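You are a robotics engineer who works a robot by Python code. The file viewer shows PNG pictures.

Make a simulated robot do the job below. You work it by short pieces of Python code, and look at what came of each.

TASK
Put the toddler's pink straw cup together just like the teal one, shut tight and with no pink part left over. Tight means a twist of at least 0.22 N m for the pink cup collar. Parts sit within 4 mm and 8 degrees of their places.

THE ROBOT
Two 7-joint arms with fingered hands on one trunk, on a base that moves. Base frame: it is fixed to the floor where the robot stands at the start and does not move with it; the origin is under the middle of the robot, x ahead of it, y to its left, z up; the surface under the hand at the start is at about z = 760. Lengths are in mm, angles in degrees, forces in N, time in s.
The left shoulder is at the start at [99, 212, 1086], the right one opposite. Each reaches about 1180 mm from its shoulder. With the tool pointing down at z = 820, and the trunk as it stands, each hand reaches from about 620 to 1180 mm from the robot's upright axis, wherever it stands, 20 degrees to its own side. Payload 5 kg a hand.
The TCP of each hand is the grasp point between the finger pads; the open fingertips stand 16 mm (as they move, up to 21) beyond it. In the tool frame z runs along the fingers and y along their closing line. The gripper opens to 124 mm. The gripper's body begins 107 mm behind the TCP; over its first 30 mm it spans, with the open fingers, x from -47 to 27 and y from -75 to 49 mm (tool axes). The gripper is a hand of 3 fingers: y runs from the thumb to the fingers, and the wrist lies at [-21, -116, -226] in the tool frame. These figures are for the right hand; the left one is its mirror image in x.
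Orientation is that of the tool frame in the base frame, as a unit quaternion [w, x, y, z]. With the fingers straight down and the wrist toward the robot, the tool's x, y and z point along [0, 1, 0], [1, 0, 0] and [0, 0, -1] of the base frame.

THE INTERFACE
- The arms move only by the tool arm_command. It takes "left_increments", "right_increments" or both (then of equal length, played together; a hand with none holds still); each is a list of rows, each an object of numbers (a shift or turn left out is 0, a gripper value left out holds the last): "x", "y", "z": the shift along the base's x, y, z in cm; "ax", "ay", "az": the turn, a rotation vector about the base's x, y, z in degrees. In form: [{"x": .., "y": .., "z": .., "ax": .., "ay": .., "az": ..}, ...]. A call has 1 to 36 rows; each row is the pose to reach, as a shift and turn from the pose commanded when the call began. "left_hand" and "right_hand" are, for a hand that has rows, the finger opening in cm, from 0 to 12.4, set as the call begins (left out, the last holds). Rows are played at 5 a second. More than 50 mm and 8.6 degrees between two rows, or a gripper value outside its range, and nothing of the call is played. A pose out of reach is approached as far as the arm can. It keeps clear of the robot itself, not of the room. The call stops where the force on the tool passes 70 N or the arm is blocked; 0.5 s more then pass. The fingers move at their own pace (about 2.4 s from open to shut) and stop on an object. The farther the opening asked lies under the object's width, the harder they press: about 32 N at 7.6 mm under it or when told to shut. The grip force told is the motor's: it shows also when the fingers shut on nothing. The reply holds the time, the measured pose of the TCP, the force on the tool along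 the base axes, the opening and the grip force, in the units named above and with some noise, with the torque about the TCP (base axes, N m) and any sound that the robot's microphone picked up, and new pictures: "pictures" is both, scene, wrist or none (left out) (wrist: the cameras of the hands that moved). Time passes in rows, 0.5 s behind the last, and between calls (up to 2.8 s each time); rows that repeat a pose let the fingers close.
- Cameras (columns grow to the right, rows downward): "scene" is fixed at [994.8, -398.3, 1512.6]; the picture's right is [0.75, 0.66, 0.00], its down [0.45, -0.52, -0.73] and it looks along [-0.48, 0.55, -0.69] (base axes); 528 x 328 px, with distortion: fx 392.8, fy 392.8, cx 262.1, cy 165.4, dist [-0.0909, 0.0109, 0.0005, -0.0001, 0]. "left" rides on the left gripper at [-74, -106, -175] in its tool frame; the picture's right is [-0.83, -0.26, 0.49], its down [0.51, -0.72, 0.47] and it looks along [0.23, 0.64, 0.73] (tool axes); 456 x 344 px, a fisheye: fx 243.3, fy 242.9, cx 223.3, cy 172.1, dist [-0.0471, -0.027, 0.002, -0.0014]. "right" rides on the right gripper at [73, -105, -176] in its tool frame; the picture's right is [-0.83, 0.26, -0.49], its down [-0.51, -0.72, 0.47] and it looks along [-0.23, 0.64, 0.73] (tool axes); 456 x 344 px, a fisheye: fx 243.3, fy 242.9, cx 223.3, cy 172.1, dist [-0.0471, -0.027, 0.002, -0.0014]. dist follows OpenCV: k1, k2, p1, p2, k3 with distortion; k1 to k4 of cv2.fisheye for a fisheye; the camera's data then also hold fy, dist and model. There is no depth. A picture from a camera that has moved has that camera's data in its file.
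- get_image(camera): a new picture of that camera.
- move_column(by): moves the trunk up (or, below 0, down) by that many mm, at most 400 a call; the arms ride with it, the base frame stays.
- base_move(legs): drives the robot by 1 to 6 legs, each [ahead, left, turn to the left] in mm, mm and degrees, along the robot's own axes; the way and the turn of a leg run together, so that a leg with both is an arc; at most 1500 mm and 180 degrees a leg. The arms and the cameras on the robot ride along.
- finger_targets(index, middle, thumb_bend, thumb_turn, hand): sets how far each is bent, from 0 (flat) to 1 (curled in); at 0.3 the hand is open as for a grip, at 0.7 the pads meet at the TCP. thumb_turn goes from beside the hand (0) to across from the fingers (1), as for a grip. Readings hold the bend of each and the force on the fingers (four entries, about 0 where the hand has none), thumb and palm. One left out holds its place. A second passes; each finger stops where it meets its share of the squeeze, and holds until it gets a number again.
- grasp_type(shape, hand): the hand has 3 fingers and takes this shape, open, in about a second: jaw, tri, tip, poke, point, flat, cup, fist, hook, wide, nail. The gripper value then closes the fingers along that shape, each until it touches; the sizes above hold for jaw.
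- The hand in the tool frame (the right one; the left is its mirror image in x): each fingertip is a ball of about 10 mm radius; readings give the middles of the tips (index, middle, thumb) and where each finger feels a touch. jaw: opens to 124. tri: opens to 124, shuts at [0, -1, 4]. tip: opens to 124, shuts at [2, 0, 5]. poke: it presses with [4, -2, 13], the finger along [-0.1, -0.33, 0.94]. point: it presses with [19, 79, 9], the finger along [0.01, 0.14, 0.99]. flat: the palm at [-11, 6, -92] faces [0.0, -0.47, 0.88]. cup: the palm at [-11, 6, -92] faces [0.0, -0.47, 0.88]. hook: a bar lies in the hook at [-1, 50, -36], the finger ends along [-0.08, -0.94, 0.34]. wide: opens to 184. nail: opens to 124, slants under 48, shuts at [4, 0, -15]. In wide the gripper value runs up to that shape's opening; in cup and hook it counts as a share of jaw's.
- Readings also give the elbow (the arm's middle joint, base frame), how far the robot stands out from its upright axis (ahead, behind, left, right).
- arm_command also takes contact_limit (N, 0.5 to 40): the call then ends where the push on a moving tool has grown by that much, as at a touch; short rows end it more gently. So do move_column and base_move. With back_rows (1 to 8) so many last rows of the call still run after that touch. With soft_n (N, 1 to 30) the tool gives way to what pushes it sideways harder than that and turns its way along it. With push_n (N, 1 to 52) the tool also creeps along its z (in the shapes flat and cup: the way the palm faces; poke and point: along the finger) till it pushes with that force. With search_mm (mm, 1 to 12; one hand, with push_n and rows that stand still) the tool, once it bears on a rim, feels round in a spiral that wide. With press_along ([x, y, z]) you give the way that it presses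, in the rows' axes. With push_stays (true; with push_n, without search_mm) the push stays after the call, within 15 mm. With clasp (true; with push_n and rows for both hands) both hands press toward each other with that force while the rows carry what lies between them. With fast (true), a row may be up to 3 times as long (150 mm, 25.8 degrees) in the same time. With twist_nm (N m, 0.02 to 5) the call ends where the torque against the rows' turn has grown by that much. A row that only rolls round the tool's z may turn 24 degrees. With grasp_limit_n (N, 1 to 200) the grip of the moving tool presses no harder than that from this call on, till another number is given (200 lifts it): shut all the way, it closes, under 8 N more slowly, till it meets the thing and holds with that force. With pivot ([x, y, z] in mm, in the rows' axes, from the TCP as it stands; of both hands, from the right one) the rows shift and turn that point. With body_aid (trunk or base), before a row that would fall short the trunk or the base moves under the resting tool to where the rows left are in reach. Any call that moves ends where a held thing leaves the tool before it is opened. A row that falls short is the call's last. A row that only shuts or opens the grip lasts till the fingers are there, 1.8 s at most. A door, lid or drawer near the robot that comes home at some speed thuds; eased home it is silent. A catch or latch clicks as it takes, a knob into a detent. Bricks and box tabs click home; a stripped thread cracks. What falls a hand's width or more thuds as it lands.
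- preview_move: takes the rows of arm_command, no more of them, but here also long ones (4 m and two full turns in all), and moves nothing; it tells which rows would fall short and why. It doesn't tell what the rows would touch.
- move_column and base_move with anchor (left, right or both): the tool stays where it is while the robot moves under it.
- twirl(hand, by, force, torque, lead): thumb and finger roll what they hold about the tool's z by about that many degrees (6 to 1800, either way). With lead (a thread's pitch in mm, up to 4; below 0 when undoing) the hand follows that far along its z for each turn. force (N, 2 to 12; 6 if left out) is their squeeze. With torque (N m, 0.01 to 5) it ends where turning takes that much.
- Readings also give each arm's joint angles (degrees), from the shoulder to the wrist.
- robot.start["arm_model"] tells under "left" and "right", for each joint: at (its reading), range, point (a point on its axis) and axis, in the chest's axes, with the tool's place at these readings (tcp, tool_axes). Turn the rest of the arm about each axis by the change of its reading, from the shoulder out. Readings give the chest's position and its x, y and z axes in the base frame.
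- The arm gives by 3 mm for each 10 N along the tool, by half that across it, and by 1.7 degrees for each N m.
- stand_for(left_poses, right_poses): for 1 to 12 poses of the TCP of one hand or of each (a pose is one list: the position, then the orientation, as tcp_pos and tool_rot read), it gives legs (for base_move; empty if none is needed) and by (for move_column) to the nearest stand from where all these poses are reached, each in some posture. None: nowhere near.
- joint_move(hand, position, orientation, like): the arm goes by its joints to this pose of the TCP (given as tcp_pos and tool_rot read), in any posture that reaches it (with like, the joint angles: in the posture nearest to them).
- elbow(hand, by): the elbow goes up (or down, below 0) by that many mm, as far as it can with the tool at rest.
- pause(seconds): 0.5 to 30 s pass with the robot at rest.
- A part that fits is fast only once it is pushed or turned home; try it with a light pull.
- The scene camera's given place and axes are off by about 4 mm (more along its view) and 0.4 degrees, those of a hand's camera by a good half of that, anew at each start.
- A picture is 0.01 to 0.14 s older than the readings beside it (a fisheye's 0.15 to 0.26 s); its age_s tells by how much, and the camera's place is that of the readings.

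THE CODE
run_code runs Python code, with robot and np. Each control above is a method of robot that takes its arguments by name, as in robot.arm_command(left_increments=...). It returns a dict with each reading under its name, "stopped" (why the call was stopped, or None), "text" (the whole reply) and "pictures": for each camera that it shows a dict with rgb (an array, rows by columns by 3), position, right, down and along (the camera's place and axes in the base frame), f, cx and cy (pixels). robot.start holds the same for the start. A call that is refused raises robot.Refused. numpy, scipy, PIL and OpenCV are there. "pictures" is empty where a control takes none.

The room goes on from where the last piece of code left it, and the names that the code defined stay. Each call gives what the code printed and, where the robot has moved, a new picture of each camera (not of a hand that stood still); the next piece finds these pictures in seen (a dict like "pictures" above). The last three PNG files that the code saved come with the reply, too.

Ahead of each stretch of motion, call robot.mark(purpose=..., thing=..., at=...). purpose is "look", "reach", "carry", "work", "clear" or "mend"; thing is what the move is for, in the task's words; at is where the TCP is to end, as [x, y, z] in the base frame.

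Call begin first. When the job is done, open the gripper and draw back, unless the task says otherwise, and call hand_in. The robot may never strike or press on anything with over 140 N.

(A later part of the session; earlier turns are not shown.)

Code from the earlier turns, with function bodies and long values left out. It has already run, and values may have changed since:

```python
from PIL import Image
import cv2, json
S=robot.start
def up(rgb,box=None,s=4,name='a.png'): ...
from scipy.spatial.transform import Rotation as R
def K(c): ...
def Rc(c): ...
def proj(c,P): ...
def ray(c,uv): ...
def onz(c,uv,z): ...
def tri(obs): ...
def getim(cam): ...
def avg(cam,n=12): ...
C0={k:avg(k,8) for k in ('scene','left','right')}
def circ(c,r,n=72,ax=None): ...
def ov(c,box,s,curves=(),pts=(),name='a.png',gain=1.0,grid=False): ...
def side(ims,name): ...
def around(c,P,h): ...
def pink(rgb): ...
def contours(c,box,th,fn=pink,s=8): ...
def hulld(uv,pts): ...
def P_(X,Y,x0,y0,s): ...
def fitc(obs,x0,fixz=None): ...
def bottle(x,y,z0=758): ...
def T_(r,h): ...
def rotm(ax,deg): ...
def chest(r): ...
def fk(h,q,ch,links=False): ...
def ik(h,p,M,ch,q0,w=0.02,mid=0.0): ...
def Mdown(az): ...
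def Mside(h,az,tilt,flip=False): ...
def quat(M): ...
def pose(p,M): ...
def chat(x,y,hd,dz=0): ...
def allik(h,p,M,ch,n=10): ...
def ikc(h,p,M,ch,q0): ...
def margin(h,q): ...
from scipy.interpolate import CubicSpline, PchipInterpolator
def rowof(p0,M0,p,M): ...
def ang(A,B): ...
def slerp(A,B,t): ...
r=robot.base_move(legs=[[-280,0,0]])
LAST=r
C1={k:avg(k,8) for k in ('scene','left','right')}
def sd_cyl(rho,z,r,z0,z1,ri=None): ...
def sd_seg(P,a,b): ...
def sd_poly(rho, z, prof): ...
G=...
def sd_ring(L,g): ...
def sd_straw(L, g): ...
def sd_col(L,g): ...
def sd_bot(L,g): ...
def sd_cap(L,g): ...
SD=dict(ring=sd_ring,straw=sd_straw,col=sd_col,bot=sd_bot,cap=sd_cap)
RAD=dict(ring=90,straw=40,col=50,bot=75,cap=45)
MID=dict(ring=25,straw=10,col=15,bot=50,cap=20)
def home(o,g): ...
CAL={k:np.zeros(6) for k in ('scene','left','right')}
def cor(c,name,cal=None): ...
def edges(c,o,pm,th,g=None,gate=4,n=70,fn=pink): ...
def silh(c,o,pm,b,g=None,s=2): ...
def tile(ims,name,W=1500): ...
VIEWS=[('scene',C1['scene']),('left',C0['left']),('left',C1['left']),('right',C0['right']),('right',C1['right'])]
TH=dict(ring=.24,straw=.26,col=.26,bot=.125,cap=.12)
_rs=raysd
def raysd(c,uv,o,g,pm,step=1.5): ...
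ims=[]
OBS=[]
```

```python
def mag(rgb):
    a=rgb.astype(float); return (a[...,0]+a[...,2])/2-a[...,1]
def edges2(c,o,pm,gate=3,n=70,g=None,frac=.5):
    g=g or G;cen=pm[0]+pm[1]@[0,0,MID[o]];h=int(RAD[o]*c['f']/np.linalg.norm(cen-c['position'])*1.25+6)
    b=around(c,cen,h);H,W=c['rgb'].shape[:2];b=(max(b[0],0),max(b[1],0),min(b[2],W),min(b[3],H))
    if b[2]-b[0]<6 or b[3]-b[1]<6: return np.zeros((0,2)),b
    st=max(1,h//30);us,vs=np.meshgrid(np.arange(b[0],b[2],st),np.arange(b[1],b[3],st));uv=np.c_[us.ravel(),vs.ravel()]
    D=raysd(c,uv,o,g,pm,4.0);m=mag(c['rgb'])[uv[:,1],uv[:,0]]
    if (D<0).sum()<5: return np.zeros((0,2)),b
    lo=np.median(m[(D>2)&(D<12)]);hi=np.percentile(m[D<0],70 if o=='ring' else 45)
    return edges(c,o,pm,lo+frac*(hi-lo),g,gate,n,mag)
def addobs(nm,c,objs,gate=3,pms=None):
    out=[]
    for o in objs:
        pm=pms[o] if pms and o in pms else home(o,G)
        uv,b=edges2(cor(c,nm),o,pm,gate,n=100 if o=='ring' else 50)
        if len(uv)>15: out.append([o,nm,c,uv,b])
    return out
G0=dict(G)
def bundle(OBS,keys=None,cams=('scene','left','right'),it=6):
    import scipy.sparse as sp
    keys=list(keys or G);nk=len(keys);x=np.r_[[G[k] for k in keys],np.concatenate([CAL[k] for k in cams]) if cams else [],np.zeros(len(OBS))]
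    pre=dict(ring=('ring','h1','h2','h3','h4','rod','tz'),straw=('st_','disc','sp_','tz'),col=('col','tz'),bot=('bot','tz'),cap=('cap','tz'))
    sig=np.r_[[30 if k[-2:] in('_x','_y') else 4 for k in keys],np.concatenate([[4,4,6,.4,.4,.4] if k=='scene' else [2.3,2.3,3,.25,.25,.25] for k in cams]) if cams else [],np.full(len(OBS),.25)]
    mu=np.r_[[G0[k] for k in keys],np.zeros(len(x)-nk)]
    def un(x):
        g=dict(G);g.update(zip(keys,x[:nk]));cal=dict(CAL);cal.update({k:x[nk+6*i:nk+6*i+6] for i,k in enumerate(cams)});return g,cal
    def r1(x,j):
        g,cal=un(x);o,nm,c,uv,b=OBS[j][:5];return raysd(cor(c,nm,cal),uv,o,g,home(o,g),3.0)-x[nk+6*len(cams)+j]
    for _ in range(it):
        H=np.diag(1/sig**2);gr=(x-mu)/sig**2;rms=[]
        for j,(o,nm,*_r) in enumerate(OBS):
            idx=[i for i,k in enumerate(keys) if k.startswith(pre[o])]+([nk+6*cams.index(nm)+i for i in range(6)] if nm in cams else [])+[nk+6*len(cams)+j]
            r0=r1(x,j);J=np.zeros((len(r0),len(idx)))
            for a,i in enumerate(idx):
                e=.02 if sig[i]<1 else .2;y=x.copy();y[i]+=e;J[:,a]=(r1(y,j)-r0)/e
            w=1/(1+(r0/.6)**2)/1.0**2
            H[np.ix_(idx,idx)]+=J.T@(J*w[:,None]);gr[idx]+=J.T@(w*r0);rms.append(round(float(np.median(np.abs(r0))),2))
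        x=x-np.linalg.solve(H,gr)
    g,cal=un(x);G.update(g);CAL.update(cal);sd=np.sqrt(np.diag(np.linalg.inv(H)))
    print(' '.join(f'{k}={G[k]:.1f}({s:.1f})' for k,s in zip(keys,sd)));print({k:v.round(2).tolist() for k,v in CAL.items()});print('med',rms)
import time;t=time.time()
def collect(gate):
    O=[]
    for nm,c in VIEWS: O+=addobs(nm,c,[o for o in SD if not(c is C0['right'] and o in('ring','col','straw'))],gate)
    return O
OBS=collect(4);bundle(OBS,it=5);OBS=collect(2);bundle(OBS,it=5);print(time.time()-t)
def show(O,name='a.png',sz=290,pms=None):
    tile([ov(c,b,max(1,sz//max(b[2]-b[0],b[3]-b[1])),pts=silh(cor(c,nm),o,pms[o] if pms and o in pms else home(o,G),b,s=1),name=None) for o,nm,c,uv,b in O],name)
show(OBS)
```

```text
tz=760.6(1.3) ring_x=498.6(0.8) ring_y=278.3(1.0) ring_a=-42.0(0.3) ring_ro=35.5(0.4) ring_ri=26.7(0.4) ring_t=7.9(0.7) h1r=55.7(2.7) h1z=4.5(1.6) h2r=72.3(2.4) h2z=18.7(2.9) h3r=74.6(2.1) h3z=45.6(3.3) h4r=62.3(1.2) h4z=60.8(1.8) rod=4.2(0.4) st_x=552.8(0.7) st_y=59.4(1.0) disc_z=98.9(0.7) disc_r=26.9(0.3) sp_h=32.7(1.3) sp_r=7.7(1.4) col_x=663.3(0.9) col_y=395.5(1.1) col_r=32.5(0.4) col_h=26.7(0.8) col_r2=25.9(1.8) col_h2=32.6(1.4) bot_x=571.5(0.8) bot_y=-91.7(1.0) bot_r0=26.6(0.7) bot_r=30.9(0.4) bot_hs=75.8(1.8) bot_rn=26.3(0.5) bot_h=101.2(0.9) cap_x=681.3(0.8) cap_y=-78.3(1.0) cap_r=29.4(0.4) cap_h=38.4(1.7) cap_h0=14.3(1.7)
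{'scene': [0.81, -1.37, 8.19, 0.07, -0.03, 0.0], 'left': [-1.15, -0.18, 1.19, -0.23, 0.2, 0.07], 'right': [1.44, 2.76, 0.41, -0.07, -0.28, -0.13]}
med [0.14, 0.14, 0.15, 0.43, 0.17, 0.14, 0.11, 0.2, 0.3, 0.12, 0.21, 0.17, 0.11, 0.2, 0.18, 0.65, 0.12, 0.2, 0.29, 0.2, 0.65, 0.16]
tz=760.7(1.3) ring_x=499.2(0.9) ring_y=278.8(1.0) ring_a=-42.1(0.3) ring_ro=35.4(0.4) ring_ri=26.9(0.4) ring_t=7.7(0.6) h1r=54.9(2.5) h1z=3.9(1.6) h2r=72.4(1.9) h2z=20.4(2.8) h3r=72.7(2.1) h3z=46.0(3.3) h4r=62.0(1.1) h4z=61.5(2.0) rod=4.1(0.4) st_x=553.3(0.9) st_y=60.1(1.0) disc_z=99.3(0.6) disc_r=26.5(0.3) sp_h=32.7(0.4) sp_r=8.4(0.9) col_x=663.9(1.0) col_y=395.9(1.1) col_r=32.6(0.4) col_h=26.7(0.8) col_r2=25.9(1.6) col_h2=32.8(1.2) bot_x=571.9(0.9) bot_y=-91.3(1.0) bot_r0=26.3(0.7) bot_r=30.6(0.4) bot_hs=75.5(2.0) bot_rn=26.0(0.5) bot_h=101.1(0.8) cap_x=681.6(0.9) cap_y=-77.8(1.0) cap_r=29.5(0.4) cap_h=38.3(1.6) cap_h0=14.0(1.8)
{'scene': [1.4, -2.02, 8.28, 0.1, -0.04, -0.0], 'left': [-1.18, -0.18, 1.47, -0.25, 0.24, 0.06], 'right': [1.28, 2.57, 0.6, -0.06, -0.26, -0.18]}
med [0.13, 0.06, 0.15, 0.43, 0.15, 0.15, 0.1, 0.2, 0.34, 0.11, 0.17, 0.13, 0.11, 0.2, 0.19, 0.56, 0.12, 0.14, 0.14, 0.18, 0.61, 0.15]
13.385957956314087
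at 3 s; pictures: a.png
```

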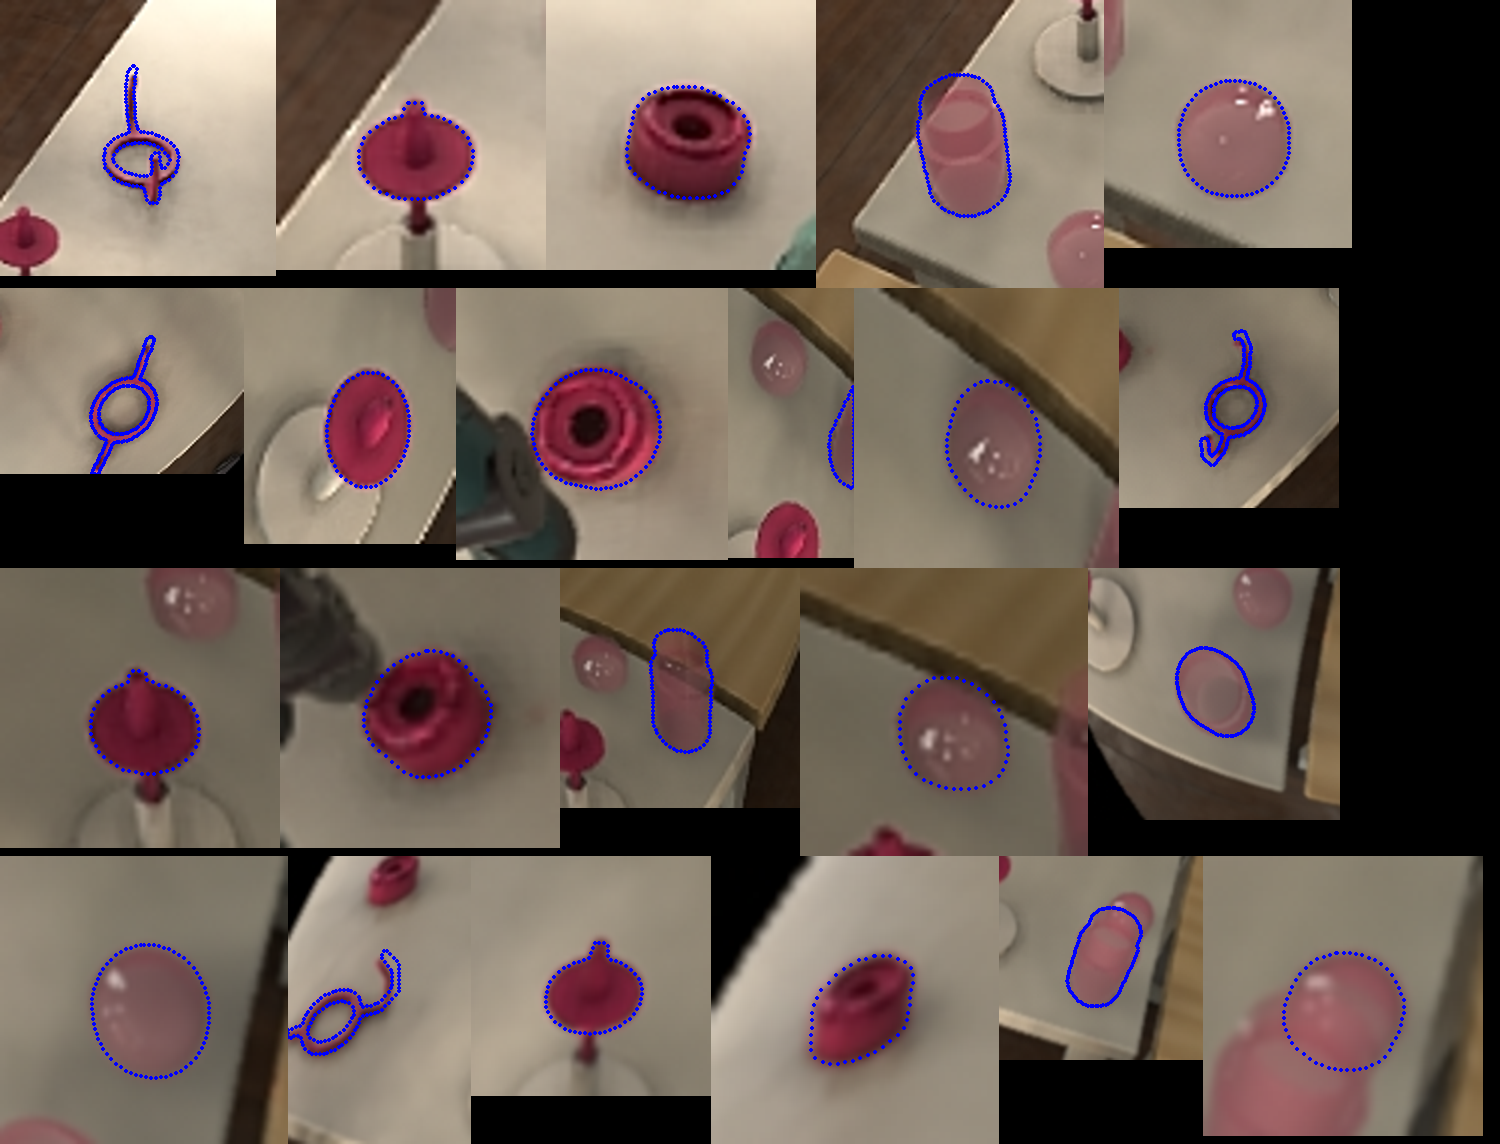

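```python
CMD={h:T_(LAST,h) for h in ('left','right')}
def dense(way,n=400):
    P=np.array([w[0] for w in way],float);Ms=[w[1] for w in way]
    s=np.r_[0,np.cumsum([max(np.linalg.norm(P[i+1]-P[i]),ang(Ms[i+1],Ms[i])*3,1e-3) for i in range(len(P)-1)])]
    u=np.linspace(0,s[-1],n)
    Q=R.from_matrix(Ms).as_quat()
    for i in range(1,len(Q)):
        if Q[i]@Q[i-1]<0:Q[i]*=-1
    if len(P)==2: return P[0]+(P[1]-P[0])*(u/s[-1])[:,None],[slerp(Ms[0],Ms[1],t) for t in u/s[-1]]
    return PchipInterpolator(s,P)(u),list(R.from_quat(PchipInterpolator(s,Q)(u)).as_matrix())
def plan(h,way,mm=32,deg=7.5,n=None,start=None):
    P,Ms=dense([start or CMD[h]]+[(np.array(p,float),M) for p,M in way],600)
    c=np.r_[0,np.cumsum([max(np.linalg.norm(P[i+1]-P[i])/mm,ang(Ms[i+1],Ms[i])/deg) for i in range(len(P)-1)])]
    n=n or int(np.ceil(c[-1]+2));v=np.ones(n)
    if n>=6: v[[0,-1]]=.35;v[[1,-2]]=.7
    elif n>=3: v[[0,-1]]=.5
    t=np.cumsum(v)/v.sum()*c[-1];f=np.interp(t,c,np.arange(len(P)));out=[]
    for a in f:
        i=min(int(a),len(P)-2);b=a-i;out.append((P[i]*(1-b)+P[i+1]*b,slerp(Ms[i],Ms[i+1],b)))
    return out
def brief(r,hs=('left','right')):
    print('t',r['t'],'stopped:',r['stopped'])
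    for h in hs:
        p,M=T_(r,h);print(h,p,'err',(p-CMD[h][0]).round(1),round(ang(M,CMD[h][1]),1),'F',r[h+'_contact_force'],'T',r[h+'_torque'],'w',r[h+'_width'],'g',r[h+'_grasp_force'],'ff',r[h+'_finger forces'],'q',r[h+'_joint angles'],'el',r[h+'_elbow'])
    for k in r:
        if k not in S and k not in('pictures',): print(k,':',r[k])
def rowsof(h,pl): return [rowof(*CMD[h],*a) for a in pl]
def go(left=None,right=None,**kw):
    global LAST
    a={};pls={h:pl for h,pl in(('left',left),('right',right)) if pl}
    n=max(len(p) for p in pls.values())
    for h,pl in pls.items(): a[h+'_increments']=rowsof(h,pl+[pl[-1]]*(n-len(pl)))
    r=robot.arm_command(**a,**kw);LAST=r
    for h,pl in pls.items():
        CMD[h]=T_(r,h) if (r['stopped'] or 'push_n' in kw) else pl[-1]
    brief(r,list(pls));return r
def prev(h,pl):
    pl=pl if len(pl)<=36 else [pl[int(i)] for i in np.linspace(0,len(pl)-1,36)]
    print(robot.preview_move(**{h+'_increments':rowsof(h,pl)})['text'].split('\n')[0])
Mp=Mside('left',G['ring_a'],10);er=np.array([np.cos(np.radians(G['ring_a'])),np.sin(np.radians(G['ring_a'])),0])
Bp=np.array([G['ring_x'],G['ring_y'],G['tz']+40])-73.5*er
pre=Bp-60*Mp[:,2]+[0,0,8]
pl=plan('left',[(pre+[-15,12,60],slerp(CMD['left'][1],Mp,.85)),(pre,Mp)]);print(len(pl),Bp,pre);prev('left',pl)
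robot.mark(purpose='reach',thing='pink handle ring',at=Bp.round().tolist())
r=go(left=pl,left_hand=5.0)
C2=avg('left',8)
O=addobs('left',C2,['ring','straw','bot','cap','col'],6);show(O,sz=480)
```

```text
15 [444.60895527 328.01957548 800.71379218] [400.74460749 367.6095453  819.13268284]
every row is in reach
t 6.1 stopped: None
left [398.6 369.  819.1] err [-2.1  1.4 -0. ] 0.1 F [-0.1, -0.8, 0.2] T [0.03, -0.01, -0.02] w 51.3 g 0.1 ff [0.1, 0.1, 0.0, 0.0, 0.1, 0.0] q [27.9, 11.9, 25.3, 127.2, 44.7, -45.3, 60.9] el [-218.8, 324.8, 622.5]
left joints allow a turn about the tool's z of : [30.0, -120.0]
at 6 s; pictures: scene, left, a.png
```

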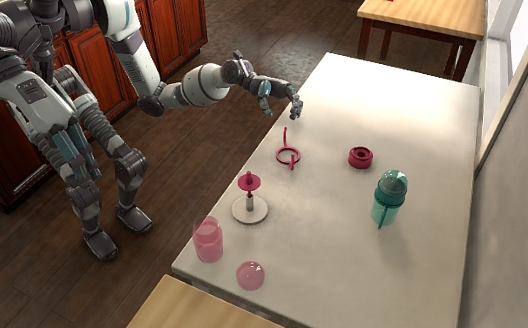

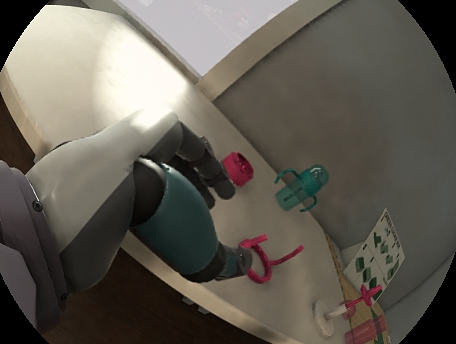

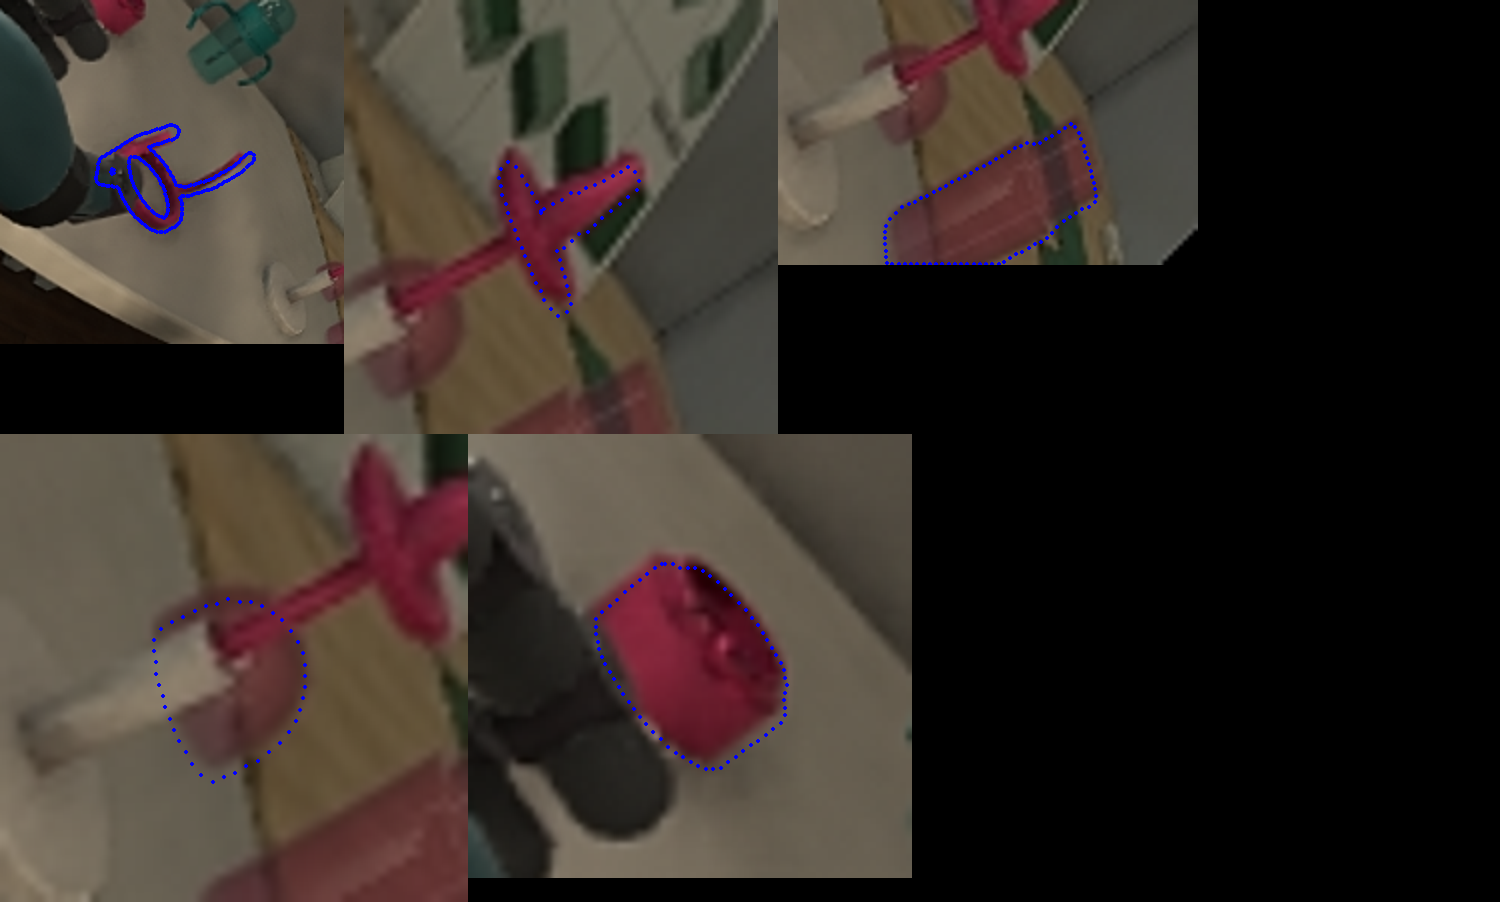

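```python
VIEWS.append(('left',C2))
def collect(gate):
    O=[]
    for nm,c in VIEWS:
        ob=[o for o in SD if not(c is C0['right'] and o in('ring','col','straw')) and not (c is C2 and o=='cap') and not (c is C1['right'] and o=='cap')]
        O+=addobs(nm,c,ob,gate)
    return O
OBS=collect(3);bundle(OBS,it=5);OBS=collect(1.5);bundle(OBS,it=5)
b=(225,220,315,295);ov(C2,b,12,pts=silh(cor(C2,'left'),'ring',home('ring',G),b),name='a.png',gain=1.4)
up(np.clip(C2['rgb']*1.6,0,255).astype(np.uint8),(265,150,340,225),14,'b.png')
up(np.clip(C2['rgb']*1.6,0,255).astype(np.uint8),(305,270,400,344),12,'c.png')
```

```text
tz=760.4(0.5) ring_x=497.5(0.7) ring_y=280.4(0.5) ring_a=-41.3(0.2) ring_ro=35.4(0.3) ring_ri=27.0(0.3) ring_t=7.8(0.5) h1r=56.6(2.0) h1z=4.1(1.5) h2r=68.1(1.9) h2z=20.1(3.0) h3r=70.5(1.5) h3z=42.0(3.1) h4r=59.5(1.1) h4z=60.7(2.1) rod=3.8(0.3) st_x=551.9(0.7) st_y=61.7(0.5) disc_z=99.0(0.5) disc_r=26.5(0.3) sp_h=33.6(1.2) sp_r=10.0(1.0) col_x=662.2(0.8) col_y=398.1(0.5) col_r=32.5(0.4) col_h=26.8(0.7) col_r2=25.2(1.0) col_h2=32.2(0.9) bot_x=570.4(0.7) bot_y=-89.3(0.5) bot_r0=26.3(0.7) bot_r=30.6(0.3) bot_hs=75.2(1.6) bot_rn=25.3(0.5) bot_h=102.3(0.7) cap_x=680.2(0.7) cap_y=-76.0(0.5) cap_r=29.6(0.4) cap_h=37.3(2.2) cap_h0=14.1(1.8)
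{'scene': [1.59, -2.59, 10.21, 0.06, -0.02, 0.05], 'left': [-1.92, 0.42, 0.83, -0.1, 0.28, -0.01], 'right': [-0.14, 2.8, 0.19, -0.05, -0.16, -0.15]}
med [0.16, 0.1, 0.15, 0.41, 0.15, 0.15, 0.15, 0.22, 0.33, 0.11, 0.19, 0.16, 0.12, 0.28, 0.22, 0.65, 0.11, 0.17, 0.1, 0.16, 0.56, 0.27, 0.33, 0.37, 0.36]
tz=760.1(0.4) ring_x=497.5(0.5) ring_y=280.8(0.4) ring_a=-41.5(0.2) ring_ro=35.2(0.3) ring_ri=27.2(0.3) ring_t=8.2(0.5) h1r=57.2(1.9) h1z=4.5(1.3) h2r=65.9(1.3) h2z=17.9(2.8) h3r=65.8(1.5) h3z=42.9(3.4) h4r=58.9(1.2) h4z=59.5(2.2) rod=3.9(0.3) st_x=552.0(0.5) st_y=61.8(0.4) disc_z=99.3(0.5) disc_r=26.5(0.3) sp_h=33.6(1.2) sp_r=10.3(1.2) col_x=662.5(0.7) col_y=398.6(0.5) col_r=32.5(0.3) col_h=27.0(0.7) col_r2=25.0(1.6) col_h2=32.6(1.0) bot_x=570.7(0.6) bot_y=-89.2(0.5) bot_r0=26.4(0.7) bot_r=30.5(0.3) bot_hs=75.3(1.6) bot_rn=25.2(0.5) bot_h=102.2(0.7) cap_x=680.3(0.6) cap_y=-75.9(0.5) cap_r=29.7(0.4) cap_h=37.3(2.1) cap_h0=13.8(1.9)
{'scene': [1.3, -2.19, 9.9, 0.04, -0.05, 0.05], 'left': [-1.82, 0.32, 0.71, -0.1, 0.32, -0.05], 'right': [0.15, 2.59, 0.07, 0.01, -0.13, -0.19]}
med [0.16, 0.07, 0.15, 0.36, 0.16, 0.13, 0.13, 0.22, 0.33, 0.11, 0.17, 0.18, 0.12, 0.27, 0.21, 0.48, 0.12, 0.15, 0.12, 0.16, 0.53, 0.15, 0.23, 0.31, 0.34]
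at 6 s; pictures: a.png, b.png, c.png
```

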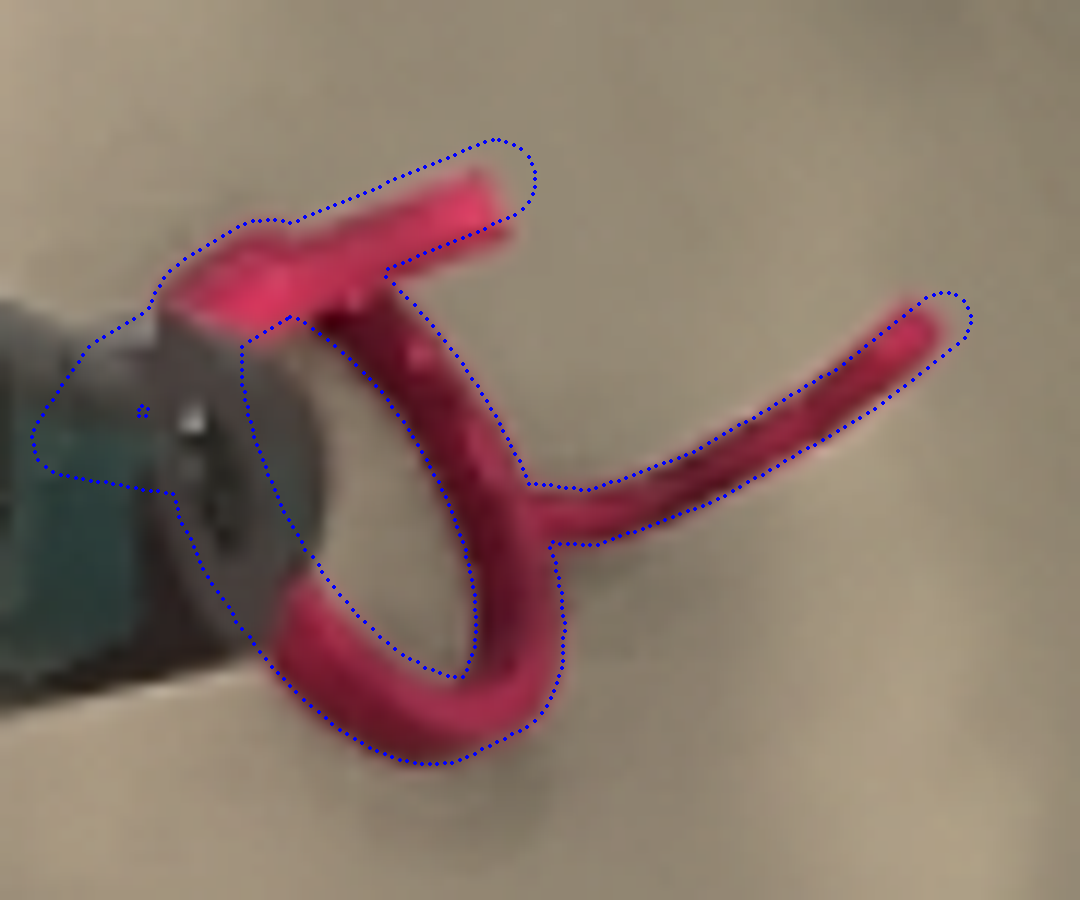

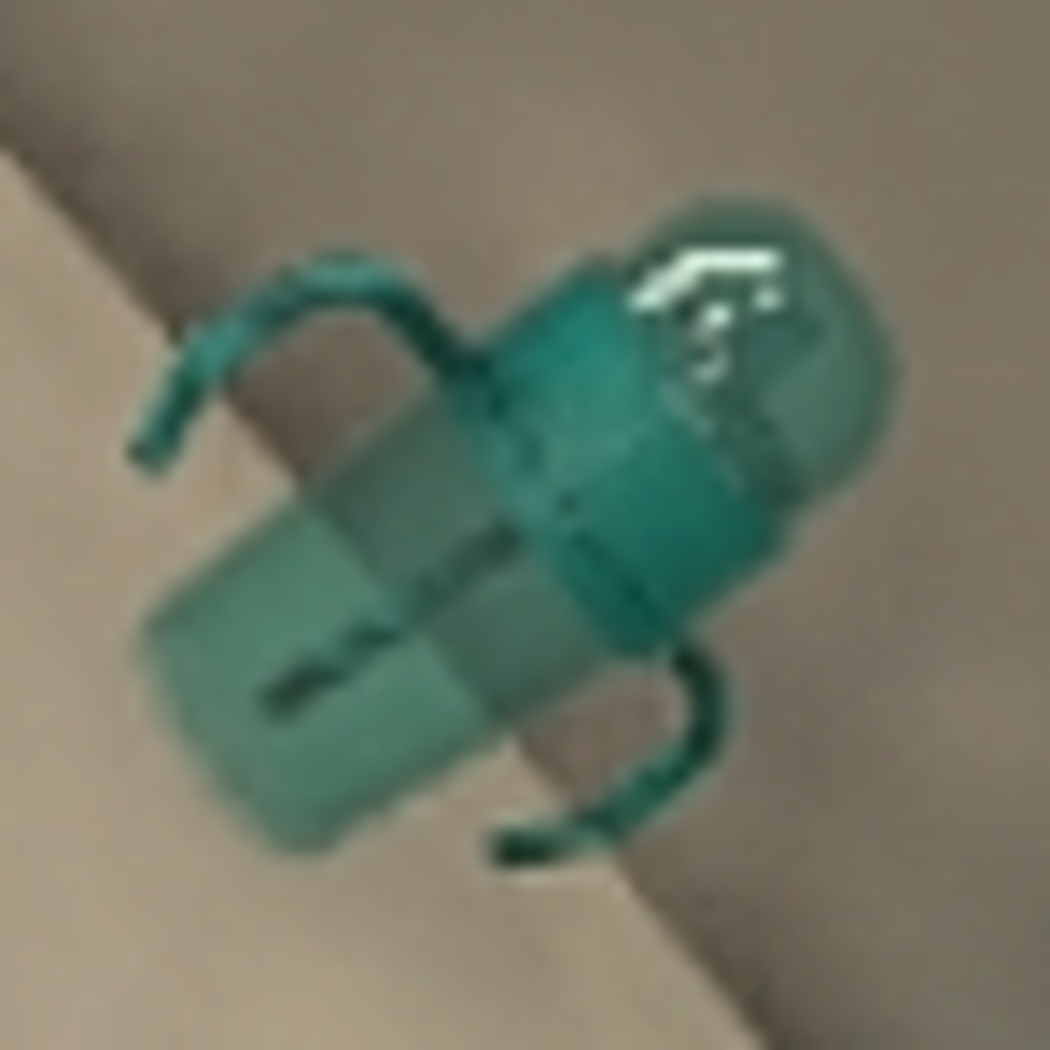

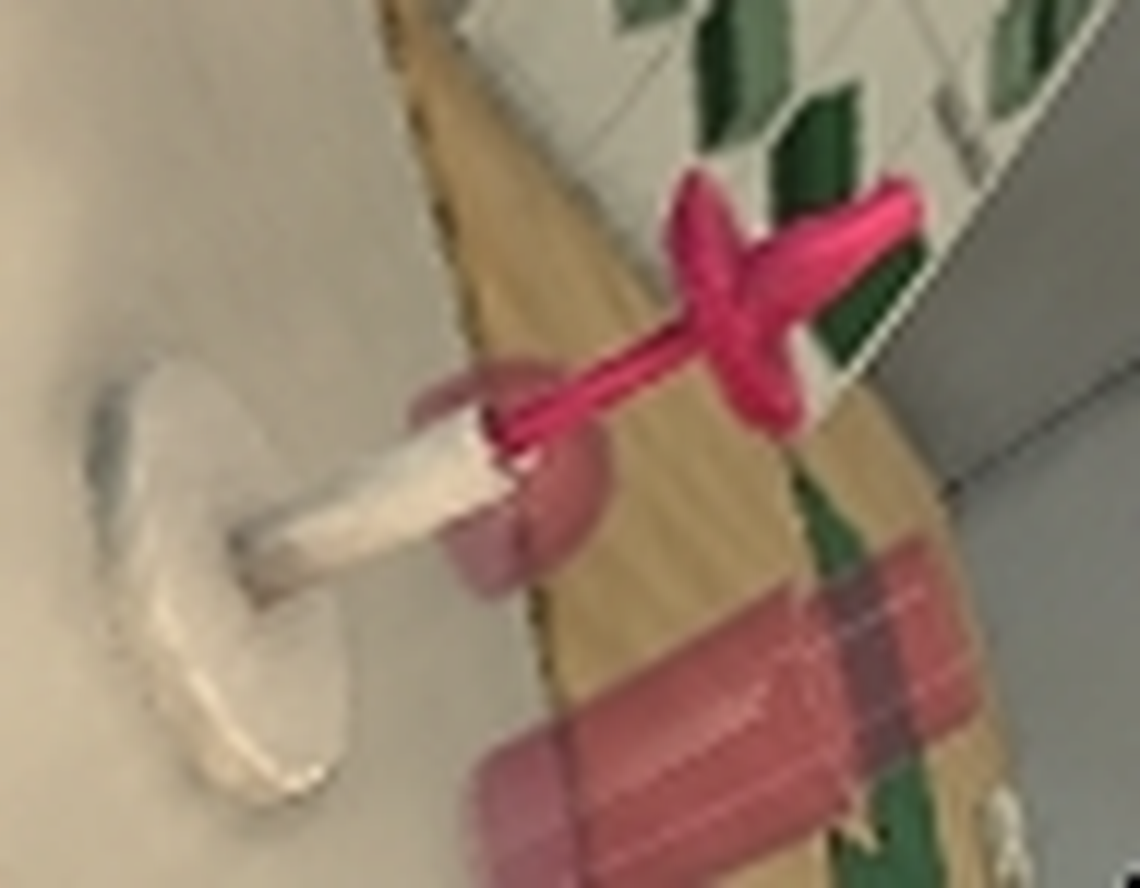

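```python
c2=cor(C2,'left');l0=cor(C0['left'],'left');l1=cor(C1['left'],'left');s1=cor(C1['scene'],'scene')
ta=tri([(c2,P_(145,462,265,150,14)),(l0,P_(380,918,255,135,14))]);tb=tri([(c2,P_(497,852,265,150,14)),(l0,P_(838,458,255,135,14)),(s1,P_(268,962,360,160,14))]);print(ta,tb)
cen=(ta[0]+tb[0])/2;e=ta[0]-tb[0];e[2]=0;print(cen,np.linalg.norm(e)/2);e/=np.linalg.norm(e);nrm=np.array([-e[1],e[0],0])
def onplane(c,uv,p,n):
    d=ray(c,uv);t=((p-c['position'])@n)/(d@n);return c['position']+d*t[:,None]
for pts in ([(470,362),(420,315),(385,282),(340,275),(280,298),(215,350),(178,405),(145,462)],[(680,658),(708,685),(710,730),(660,790),(600,835),(545,852),(497,852)],[(820,235),(555,520),(540,545),(272,705),(680,370)]):
    P=onplane(c2,[P_(*p,265,150,14) for p in pts],cen,nrm);print(np.c_[(P-cen)@e,P[:,2]-G['tz']].round(1).tolist())
TEAL=cen
# pink near handle tip and far tip
print(tri([(c2,P_(497,202,225,220,12)),(s1,(284.8,127.3))]),tri([(c2,P_(925,320,225,220,12)),(s1,(292.1,154.2)),(l0,(359.1,280.1))]))
up(C1['left']['rgb'],(275,160,325,235),14,'a.png')
```

```text
(array([797.1, 311.2, 784.7]), [1.9, 1.9]) (array([828.3, 204.3, 785.3]), [2.4, 1.4, 1.9])
[812.7  257.75 785.  ] 55.68000089798848
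[[35.5, 82.3], [48.9, 80.6], [58.1, 79.5], [64.3, 74.0], [67.7, 63.2], [67.2, 48.2], [62.9, 36.7], [57.7, 25.2]]
[[-41.5, 78.9], [-50.2, 79.9], [-59.0, 74.9], [-63.9, 60.0], [-64.6, 45.3], [-60.5, 34.7], [-54.1, 27.4]]
[[13.7, 146.8], [-1.0, 76.4], [-3.4, 71.3], [1.9, 13.0], [8.9, 111.6]]
(array([454.8, 317.6, 817.9]), [0.2, 0.2]) (array([545. , 239.4, 818.3]), [2.6, 2.8, 2.7])
at 6 s; pictures: a.png
```

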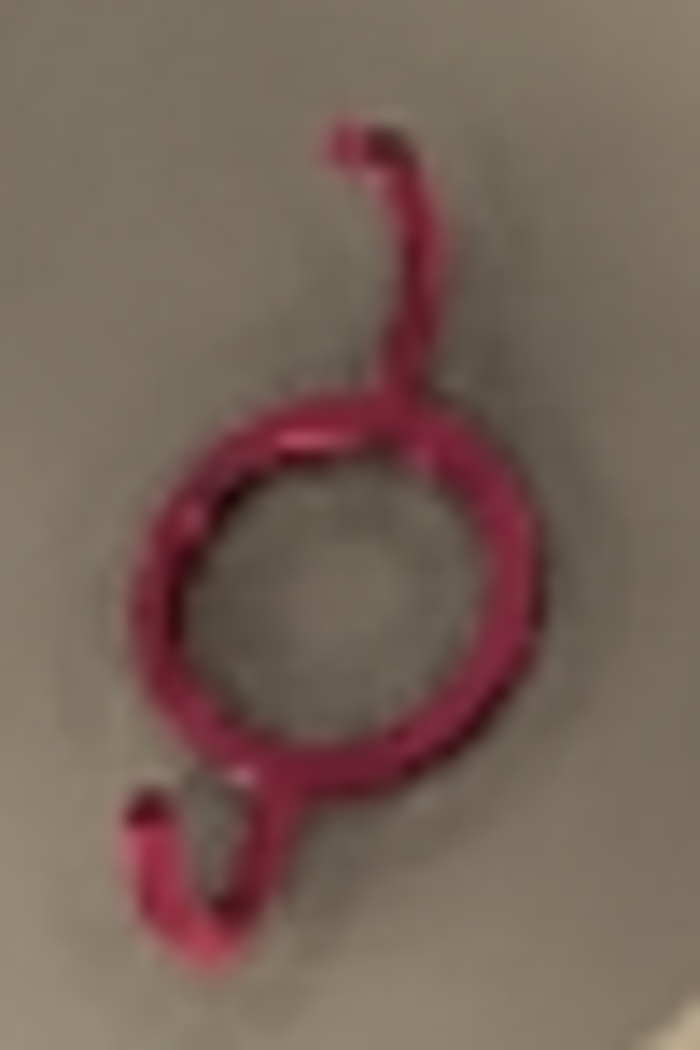

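```python
for d in (G,G0): d.update(h1r=55.,h1z=4.5,h2r=65.5,h2z=16.,h3r=66.,h3z=38.,h4r=57.5,h4z=55.,ring_t=8.,sp_r=9.,bot_hs=75.)
OBS=collect(2);bundle(OBS,it=5)
def fix(h):  # take the small offset between my bookkeeping and the readings
    CMD[h]=(T_(LAST,h)[0],CMD[h][1])
fix('left')
Mp=Mside('left',G['ring_a'],10);er=np.array([np.cos(np.radians(G['ring_a'])),np.sin(np.radians(G['ring_a'])),0])
Bp=np.array([G['ring_x'],G['ring_y'],G['tz']+38])-67*er;print(Bp)
robot.mark(purpose='reach',thing='pink handle ring',at=Bp.round().tolist())
r=go(left=plan('left',[(Bp-25*Mp[:,2],Mp),(Bp,Mp)],mm=16))
print(r['left_fingertips'])
C3=avg('left',6);b=(190,190,300,290);ov(C3,b,9,pts=silh(cor(C3,'left'),'ring',home('ring',G),b,s=1),name='a.png',gain=1.5)
up(getim('scene')['rgb'],(240,85,330,180),10,'b.png')
```

```text
tz=760.0(0.5) ring_x=498.1(0.6) ring_y=281.1(0.4) ring_a=-41.7(0.2) ring_ro=35.2(0.3) ring_ri=27.1(0.3) ring_t=8.1(0.5) h1r=56.0(2.1) h1z=4.5(1.4) h2r=64.9(1.1) h2z=14.9(2.5) h3r=64.3(1.1) h3z=38.2(3.0) h4r=56.6(0.8) h4z=54.8(0.8) rod=4.1(0.3) st_x=552.7(0.6) st_y=62.1(0.4) disc_z=99.2(0.5) disc_r=26.5(0.3) sp_h=34.3(0.7) sp_r=10.1(0.9) col_x=663.3(0.8) col_y=398.8(0.5) col_r=32.5(0.3) col_h=26.9(0.6) col_r2=24.8(1.1) col_h2=32.5(1.0) bot_x=571.1(0.7) bot_y=-89.0(0.5) bot_r0=26.3(0.7) bot_r=30.5(0.3) bot_hs=77.3(1.4) bot_rn=25.2(0.5) bot_h=102.1(0.6) cap_x=680.9(0.7) cap_y=-75.6(0.5) cap_r=29.7(0.4) cap_h=37.2(2.1) cap_h0=13.9(1.8)
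{'scene': [2.02, -1.77, 9.74, 0.03, -0.05, 0.0], 'left': [-2.13, -0.2, 1.39, -0.08, 0.31, -0.06], 'right': [-0.05, 2.15, 0.42, -0.01, -0.15, -0.19]}
med [0.14, 0.08, 0.14, 0.36, 0.16, 0.14, 0.15, 0.23, 0.33, 0.12, 0.17, 0.15, 0.14, 0.25, 0.23, 0.47, 0.12, 0.14, 0.11, 0.16, 0.54, 0.14, 0.21, 0.38, 0.42]
[448.06408975 325.65018844 797.98626545]
t 7.9 stopped: None
left [449.2 323.2 799.6] err [ 1.1 -2.5  1.6] 0.1 F [-0.3, 0.3, 0.1] T [-0.02, -0.02, -0.01] w 51.3 g 0.1 ff [0.1, 0.0, 0.0, 0.0, 0.0, 0.0] q [31.5, 12.8, 15.9, 123.0, 33.4, -40.4, 68.6] el [-187.5, 329.5, 620.0]
left joints allow a turn about the tool's z of : [320.0, -120.0]
[[-8.5, 34.9, 4.6], [16.2, 34.3, 4.7], [-0.1, -35.9, 3.2]]
at 8 s; pictures: scene, left, a.png, b.png
```

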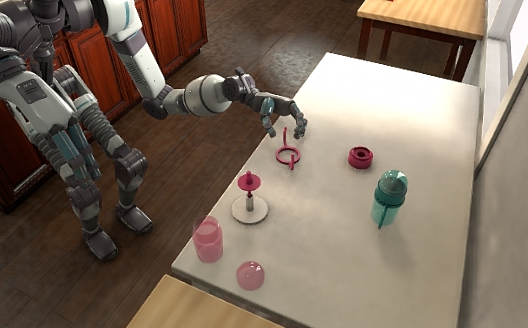

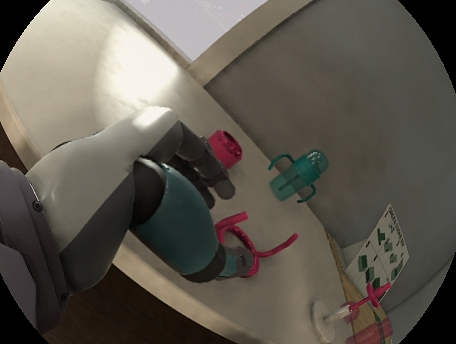

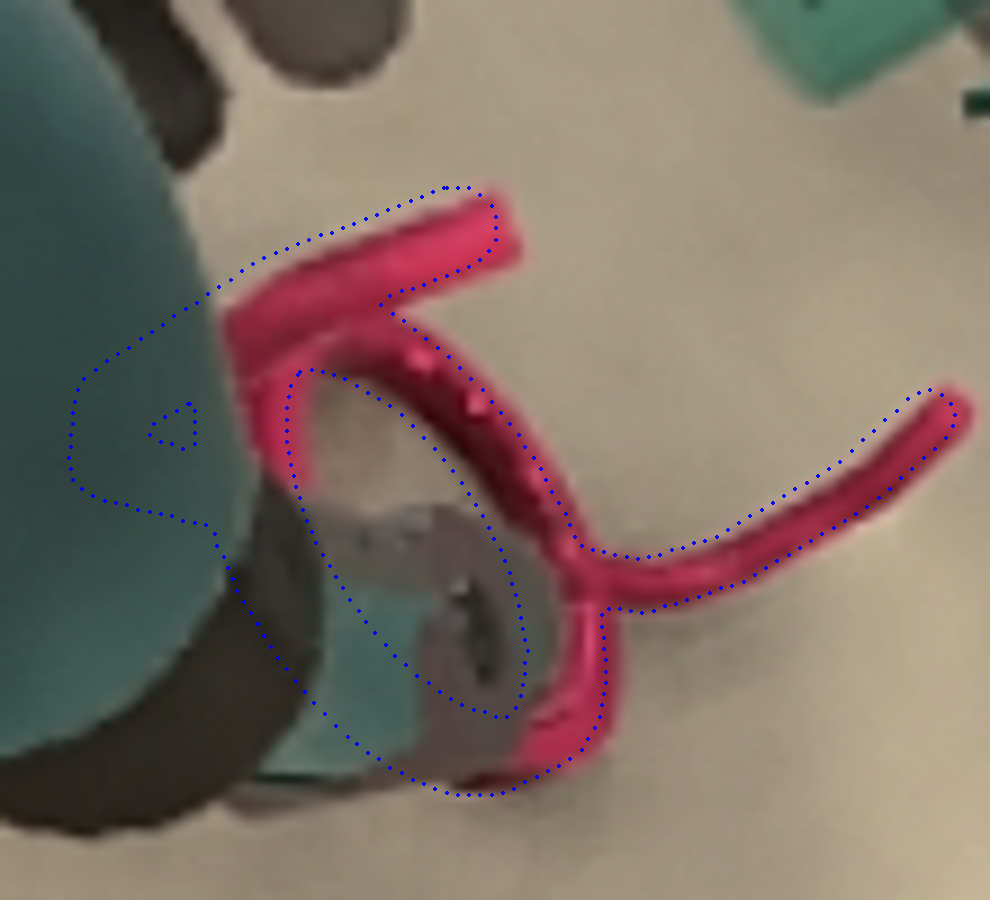

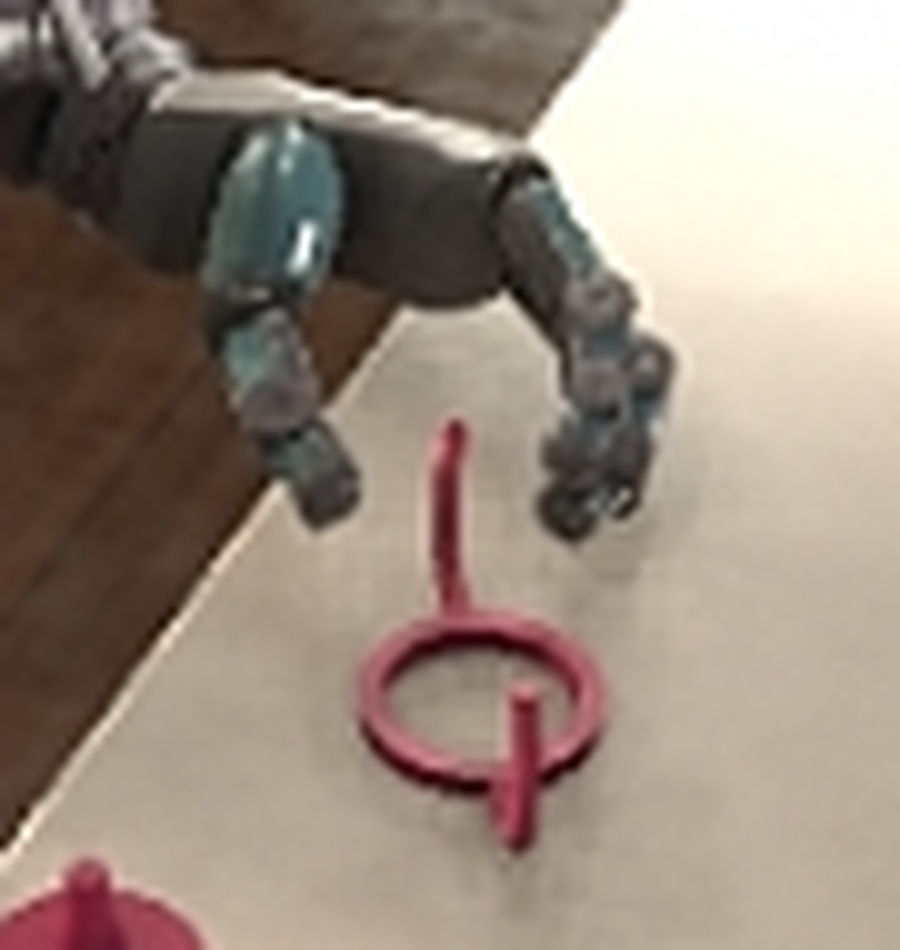

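```python
cs=[getim('left') for _ in range(5)]
print(np.array([c['position'] for c in cs]),np.array([c['along'] for c in cs]))
p,M=T_(LAST,'left');print((LAST['pictures'].get('left') or {}).get('position'),(cs[0]['position']-p)@M)
print(fk('left',LAST['left_joint angles'],chest(LAST))[0],p,LAST['chest position'],LAST['robot x, y, heading'])
print(LAST['text'])
```

```text
[[261.9 348.7 903.1]
 [261.9 348.7 903.1]
 [261.9 348.7 903.1]
 [261.9 348.7 903.1]
 [261.9 348.7 903.1]] [[ 0.9345  0.0293 -0.3548]
 [ 0.9345  0.0293 -0.3548]
 [ 0.9345  0.0293 -0.3548]
 [ 0.9345  0.0293 -0.3548]
 [ 0.9345  0.0293 -0.3548]]
None [ -74.73495712 -105.18565799 -172.61069937]
[451.08024642 322.88517723 799.23761674] [449.2 323.2 799.6] [-198.1, -0.3, 1097.3] [-283.0, -2.3, 0.4]
t: 7.9
left_tcp_pos: [449.2, 323.2, 799.6]
left_tool_rot: [0.601, 0.272, 0.716, -0.228]
left_contact_force: [-0.3, 0.3, 0.1]
left_torque: [-0.02, -0.02, -0.01]
left_width: 51.3
left_grasp_force: 0.1
left_shape: jaw
left_bend: [0.54, 0.54, 0.53, 1.0]
left_finger forces: [0.1, 0.0, 0.0, 0.0, 0.0, 0.0]
left_fingertips: [[-8.5, 34.9, 4.6], [16.2, 34.3, 4.7], [-0.1, -35.9, 3.2]]
left_joint angles: [31.5, 12.8, 15.9, 123.0, 33.4, -40.4, 68.6]
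left_elbow: [-187.5, 329.5, 620.0]
right_tcp_pos: [370.7, -229.4, 1026.5]
right_tool_rot: [0.0, 0.705, 0.709, 0.0]
right_contact_force: [0.1, 0.2, -0.6]
right_torque: [-0.01, 0.0, 0.01]
right_width: 123.8
right_grasp_force: 0.1
right_shape: jaw
right_bend: [0.3, 0.3, 0.3, 0.97]
right_finger forces: [0.1, 0.1, 0.0, 0.0, 0.0, 0.0]
right_fingertips: [[8.9, 70.8, 4.4], [-15.9, 72.6, 5.0], [-0.3, -71.7, 2.2]]
right_joint angles: [103.7, 53.5, -37.9, 127.7, -116.1, 107.1, -125.3]
right_elbow: [109.9, -581.1, 996.1]
left joints allow a turn about the tool's z of: [320.0, -120.0]
trunk travel left (down, up): [-275.0, 289.0]
robot x, y, heading: [-283.0, -2.3, 0.4]
stands out: [776.0, 297.0, 464.0, 677.0]
chest position: [-198.1, -0.3, 1097.3]
chest axes: [[0.8072, 0.0035, -0.5902], [-0.0043, 1.0, 0.0001], [0.5902, 0.0025, 0.8072]]
at 8 s; pictures: none, as the robot has not moved
```

```python
def orth(A):
    U,_,Vt=np.linalg.svd(A);return U@Vt
CT={h:(np.array(v,float),orth(Rc(C0[h]))@Mdown(0)) for h,v in(('left',(-74,-106,-175)),('right',(73,-105,-176)))}
def tcp_c(h,c=None):
    c=c or getim(h);M=orth(Rc(c)).T@CT[h][1];return c['position']-M@CT[h][0],M
for c in (C0['left'],C1['left'],C2,C3): print(tcp_c('left',c)[0].round(1))
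print(tcp_c('right',C0['right'])[0].round(1),tcp_c('right',C1['right'])[0].round(1),tcp_c('right')[0].round(1))
print('cmd deltas',(pre-np.array([351.3,335.3,1098.1])).round(1),(tcp_c('left',C2)[0]-tcp_c('left',C1['left'])[0]).round(1),(Bp-np.array([398.6,369,819.1])).round(1),(tcp_c('left',C3)[0]-tcp_c('left',C2)[0]).round(1))
print(ang(tcp_c('left',C3)[1],Mp))
VIEWS.append(('left',C3))
def collect(gate):
    O=[]
    for nm,c in VIEWS:
        ob=[o for o in SD if not(c is C0['right'] and o in('ring','col','straw')) and not ((c is C2 or c is C3 or c is C1['right']) and o=='cap')]
        O+=addobs(nm,c,ob,gate)
    return O
OBS=collect(3);bundle(OBS,it=4);OBS=collect(1.5);bundle(OBS,it=4)
er=np.array([np.cos(np.radians(G['ring_a'])),np.sin(np.radians(G['ring_a'])),0])
p,M=tcp_c('left',C3);print('rod in tool',(np.array([G['ring_x'],G['ring_y'],G['tz']+36])-G['h3r']*er-p)@M)
```

```text
[ 635.1  331.1 1098.8]
[ 352.2  333.9 1097.7]
[398.3 368.7 818.6]
[451.8 322.5 800.2]
[ 652.8 -231.6 1026.8] [ 372.6 -229.1 1026.9] [ 371.4 -228.9 1027.1]
cmd deltas [  49.4   32.3 -279. ] [  46.    34.9 -279.1] [ 49.5 -43.3 -21.1] [ 53.5 -46.3 -18.4]
0.21961652159947617
tz=760.6(0.4) ring_x=498.4(0.5) ring_y=280.8(0.4) ring_a=-41.7(0.2) ring_ro=35.4(0.3) ring_ri=27.1(0.3) ring_t=8.4(0.4) h1r=55.4(2.2) h1z=4.4(1.2) h2r=65.1(1.1) h2z=14.3(2.2) h3r=64.3(1.0) h3z=37.2(2.8) h4r=56.5(0.7) h4z=55.0(0.6) rod=4.1(0.2) st_x=553.2(0.5) st_y=61.8(0.4) disc_z=99.1(0.4) disc_r=26.5(0.3) sp_h=34.4(1.2) sp_r=10.7(0.9) col_x=663.5(0.7) col_y=398.5(0.5) col_r=32.8(0.3) col_h=27.0(0.7) col_r2=25.2(1.1) col_h2=32.5(0.7) bot_x=571.6(0.6) bot_y=-89.2(0.5) bot_r0=26.0(0.7) bot_r=30.4(0.3) bot_hs=78.4(1.4) bot_rn=25.0(0.4) bot_h=102.2(0.6) cap_x=681.4(0.6) cap_y=-76.0(0.5) cap_r=29.6(0.4) cap_h=37.5(2.2) cap_h0=14.3(1.8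)
{'scene': [1.86, -1.48, 9.44, 0.01, -0.07, 0.04], 'left': [-2.82, -0.75, 1.06, -0.07, 0.27, -0.01], 'right': [0.63, 1.93, 1.09, -0.07, -0.11, -0.18]}
med [0.14, 0.1, 0.15, 0.34, 0.14, 0.15, 0.23, 0.23, 0.32, 0.11, 0.17, 0.15, 0.11, 0.26, 0.22, 0.61, 0.13, 0.14, 0.11, 0.17, 0.56, 0.37, 0.19, 0.52, 0.35, 0.95, 0.33, 0.76, 0.25]
tz=760.2(0.4) ring_x=498.9(0.5) ring_y=281.0(0.3) ring_a=-41.7(0.2) ring_ro=35.4(0.3) ring_ri=27.0(0.3) ring_t=8.7(0.4) h1r=55.7(2.1) h1z=5.1(1.2) h2r=65.1(1.1) h2z=14.6(2.0) h3r=64.2(0.9) h3z=36.5(2.8) h4r=56.6(0.6) h4z=55.4(0.6) rod=4.1(0.2) st_x=553.8(0.5) st_y=61.9(0.3) disc_z=99.4(0.4) disc_r=26.5(0.3) sp_h=34.7(1.3) sp_r=10.7(0.7) col_x=664.1(0.7) col_y=398.7(0.5) col_r=32.6(0.3) col_h=27.0(0.6) col_r2=25.6(0.8) col_h2=32.7(0.7) bot_x=572.1(0.5) bot_y=-89.2(0.4) bot_r0=25.8(0.7) bot_r=30.4(0.3) bot_hs=78.8(1.3) bot_rn=25.0(0.4) bot_h=102.4(0.6) cap_x=681.8(0.6) cap_y=-76.0(0.4) cap_r=29.6(0.4) cap_h=37.7(2.1) cap_h0=14.9(1.8)
{'scene': [1.54, -1.54, 9.29, 0.03, -0.11, 0.03], 'left': [-3.67, -1.23, 1.61, -0.05, 0.21, -0.01], 'right': [0.83, 1.72, 0.9, -0.08, -0.13, -0.17]}
med [0.14, 0.07, 0.14, 0.34, 0.14, 0.14, 0.26, 0.24, 0.33, 0.12, 0.17, 0.15, 0.09, 0.23, 0.18, 0.38, 0.12, 0.14, 0.12, 0.17, 0.52, 0.5, 0.1, 0.6, 0.28, 0.48, 0.17, 0.42, 0.16]
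rod in tool [ 4.14492097  0.38874123 -0.76384479]
at 8 s; pictures: none, as the robot has not moved
```

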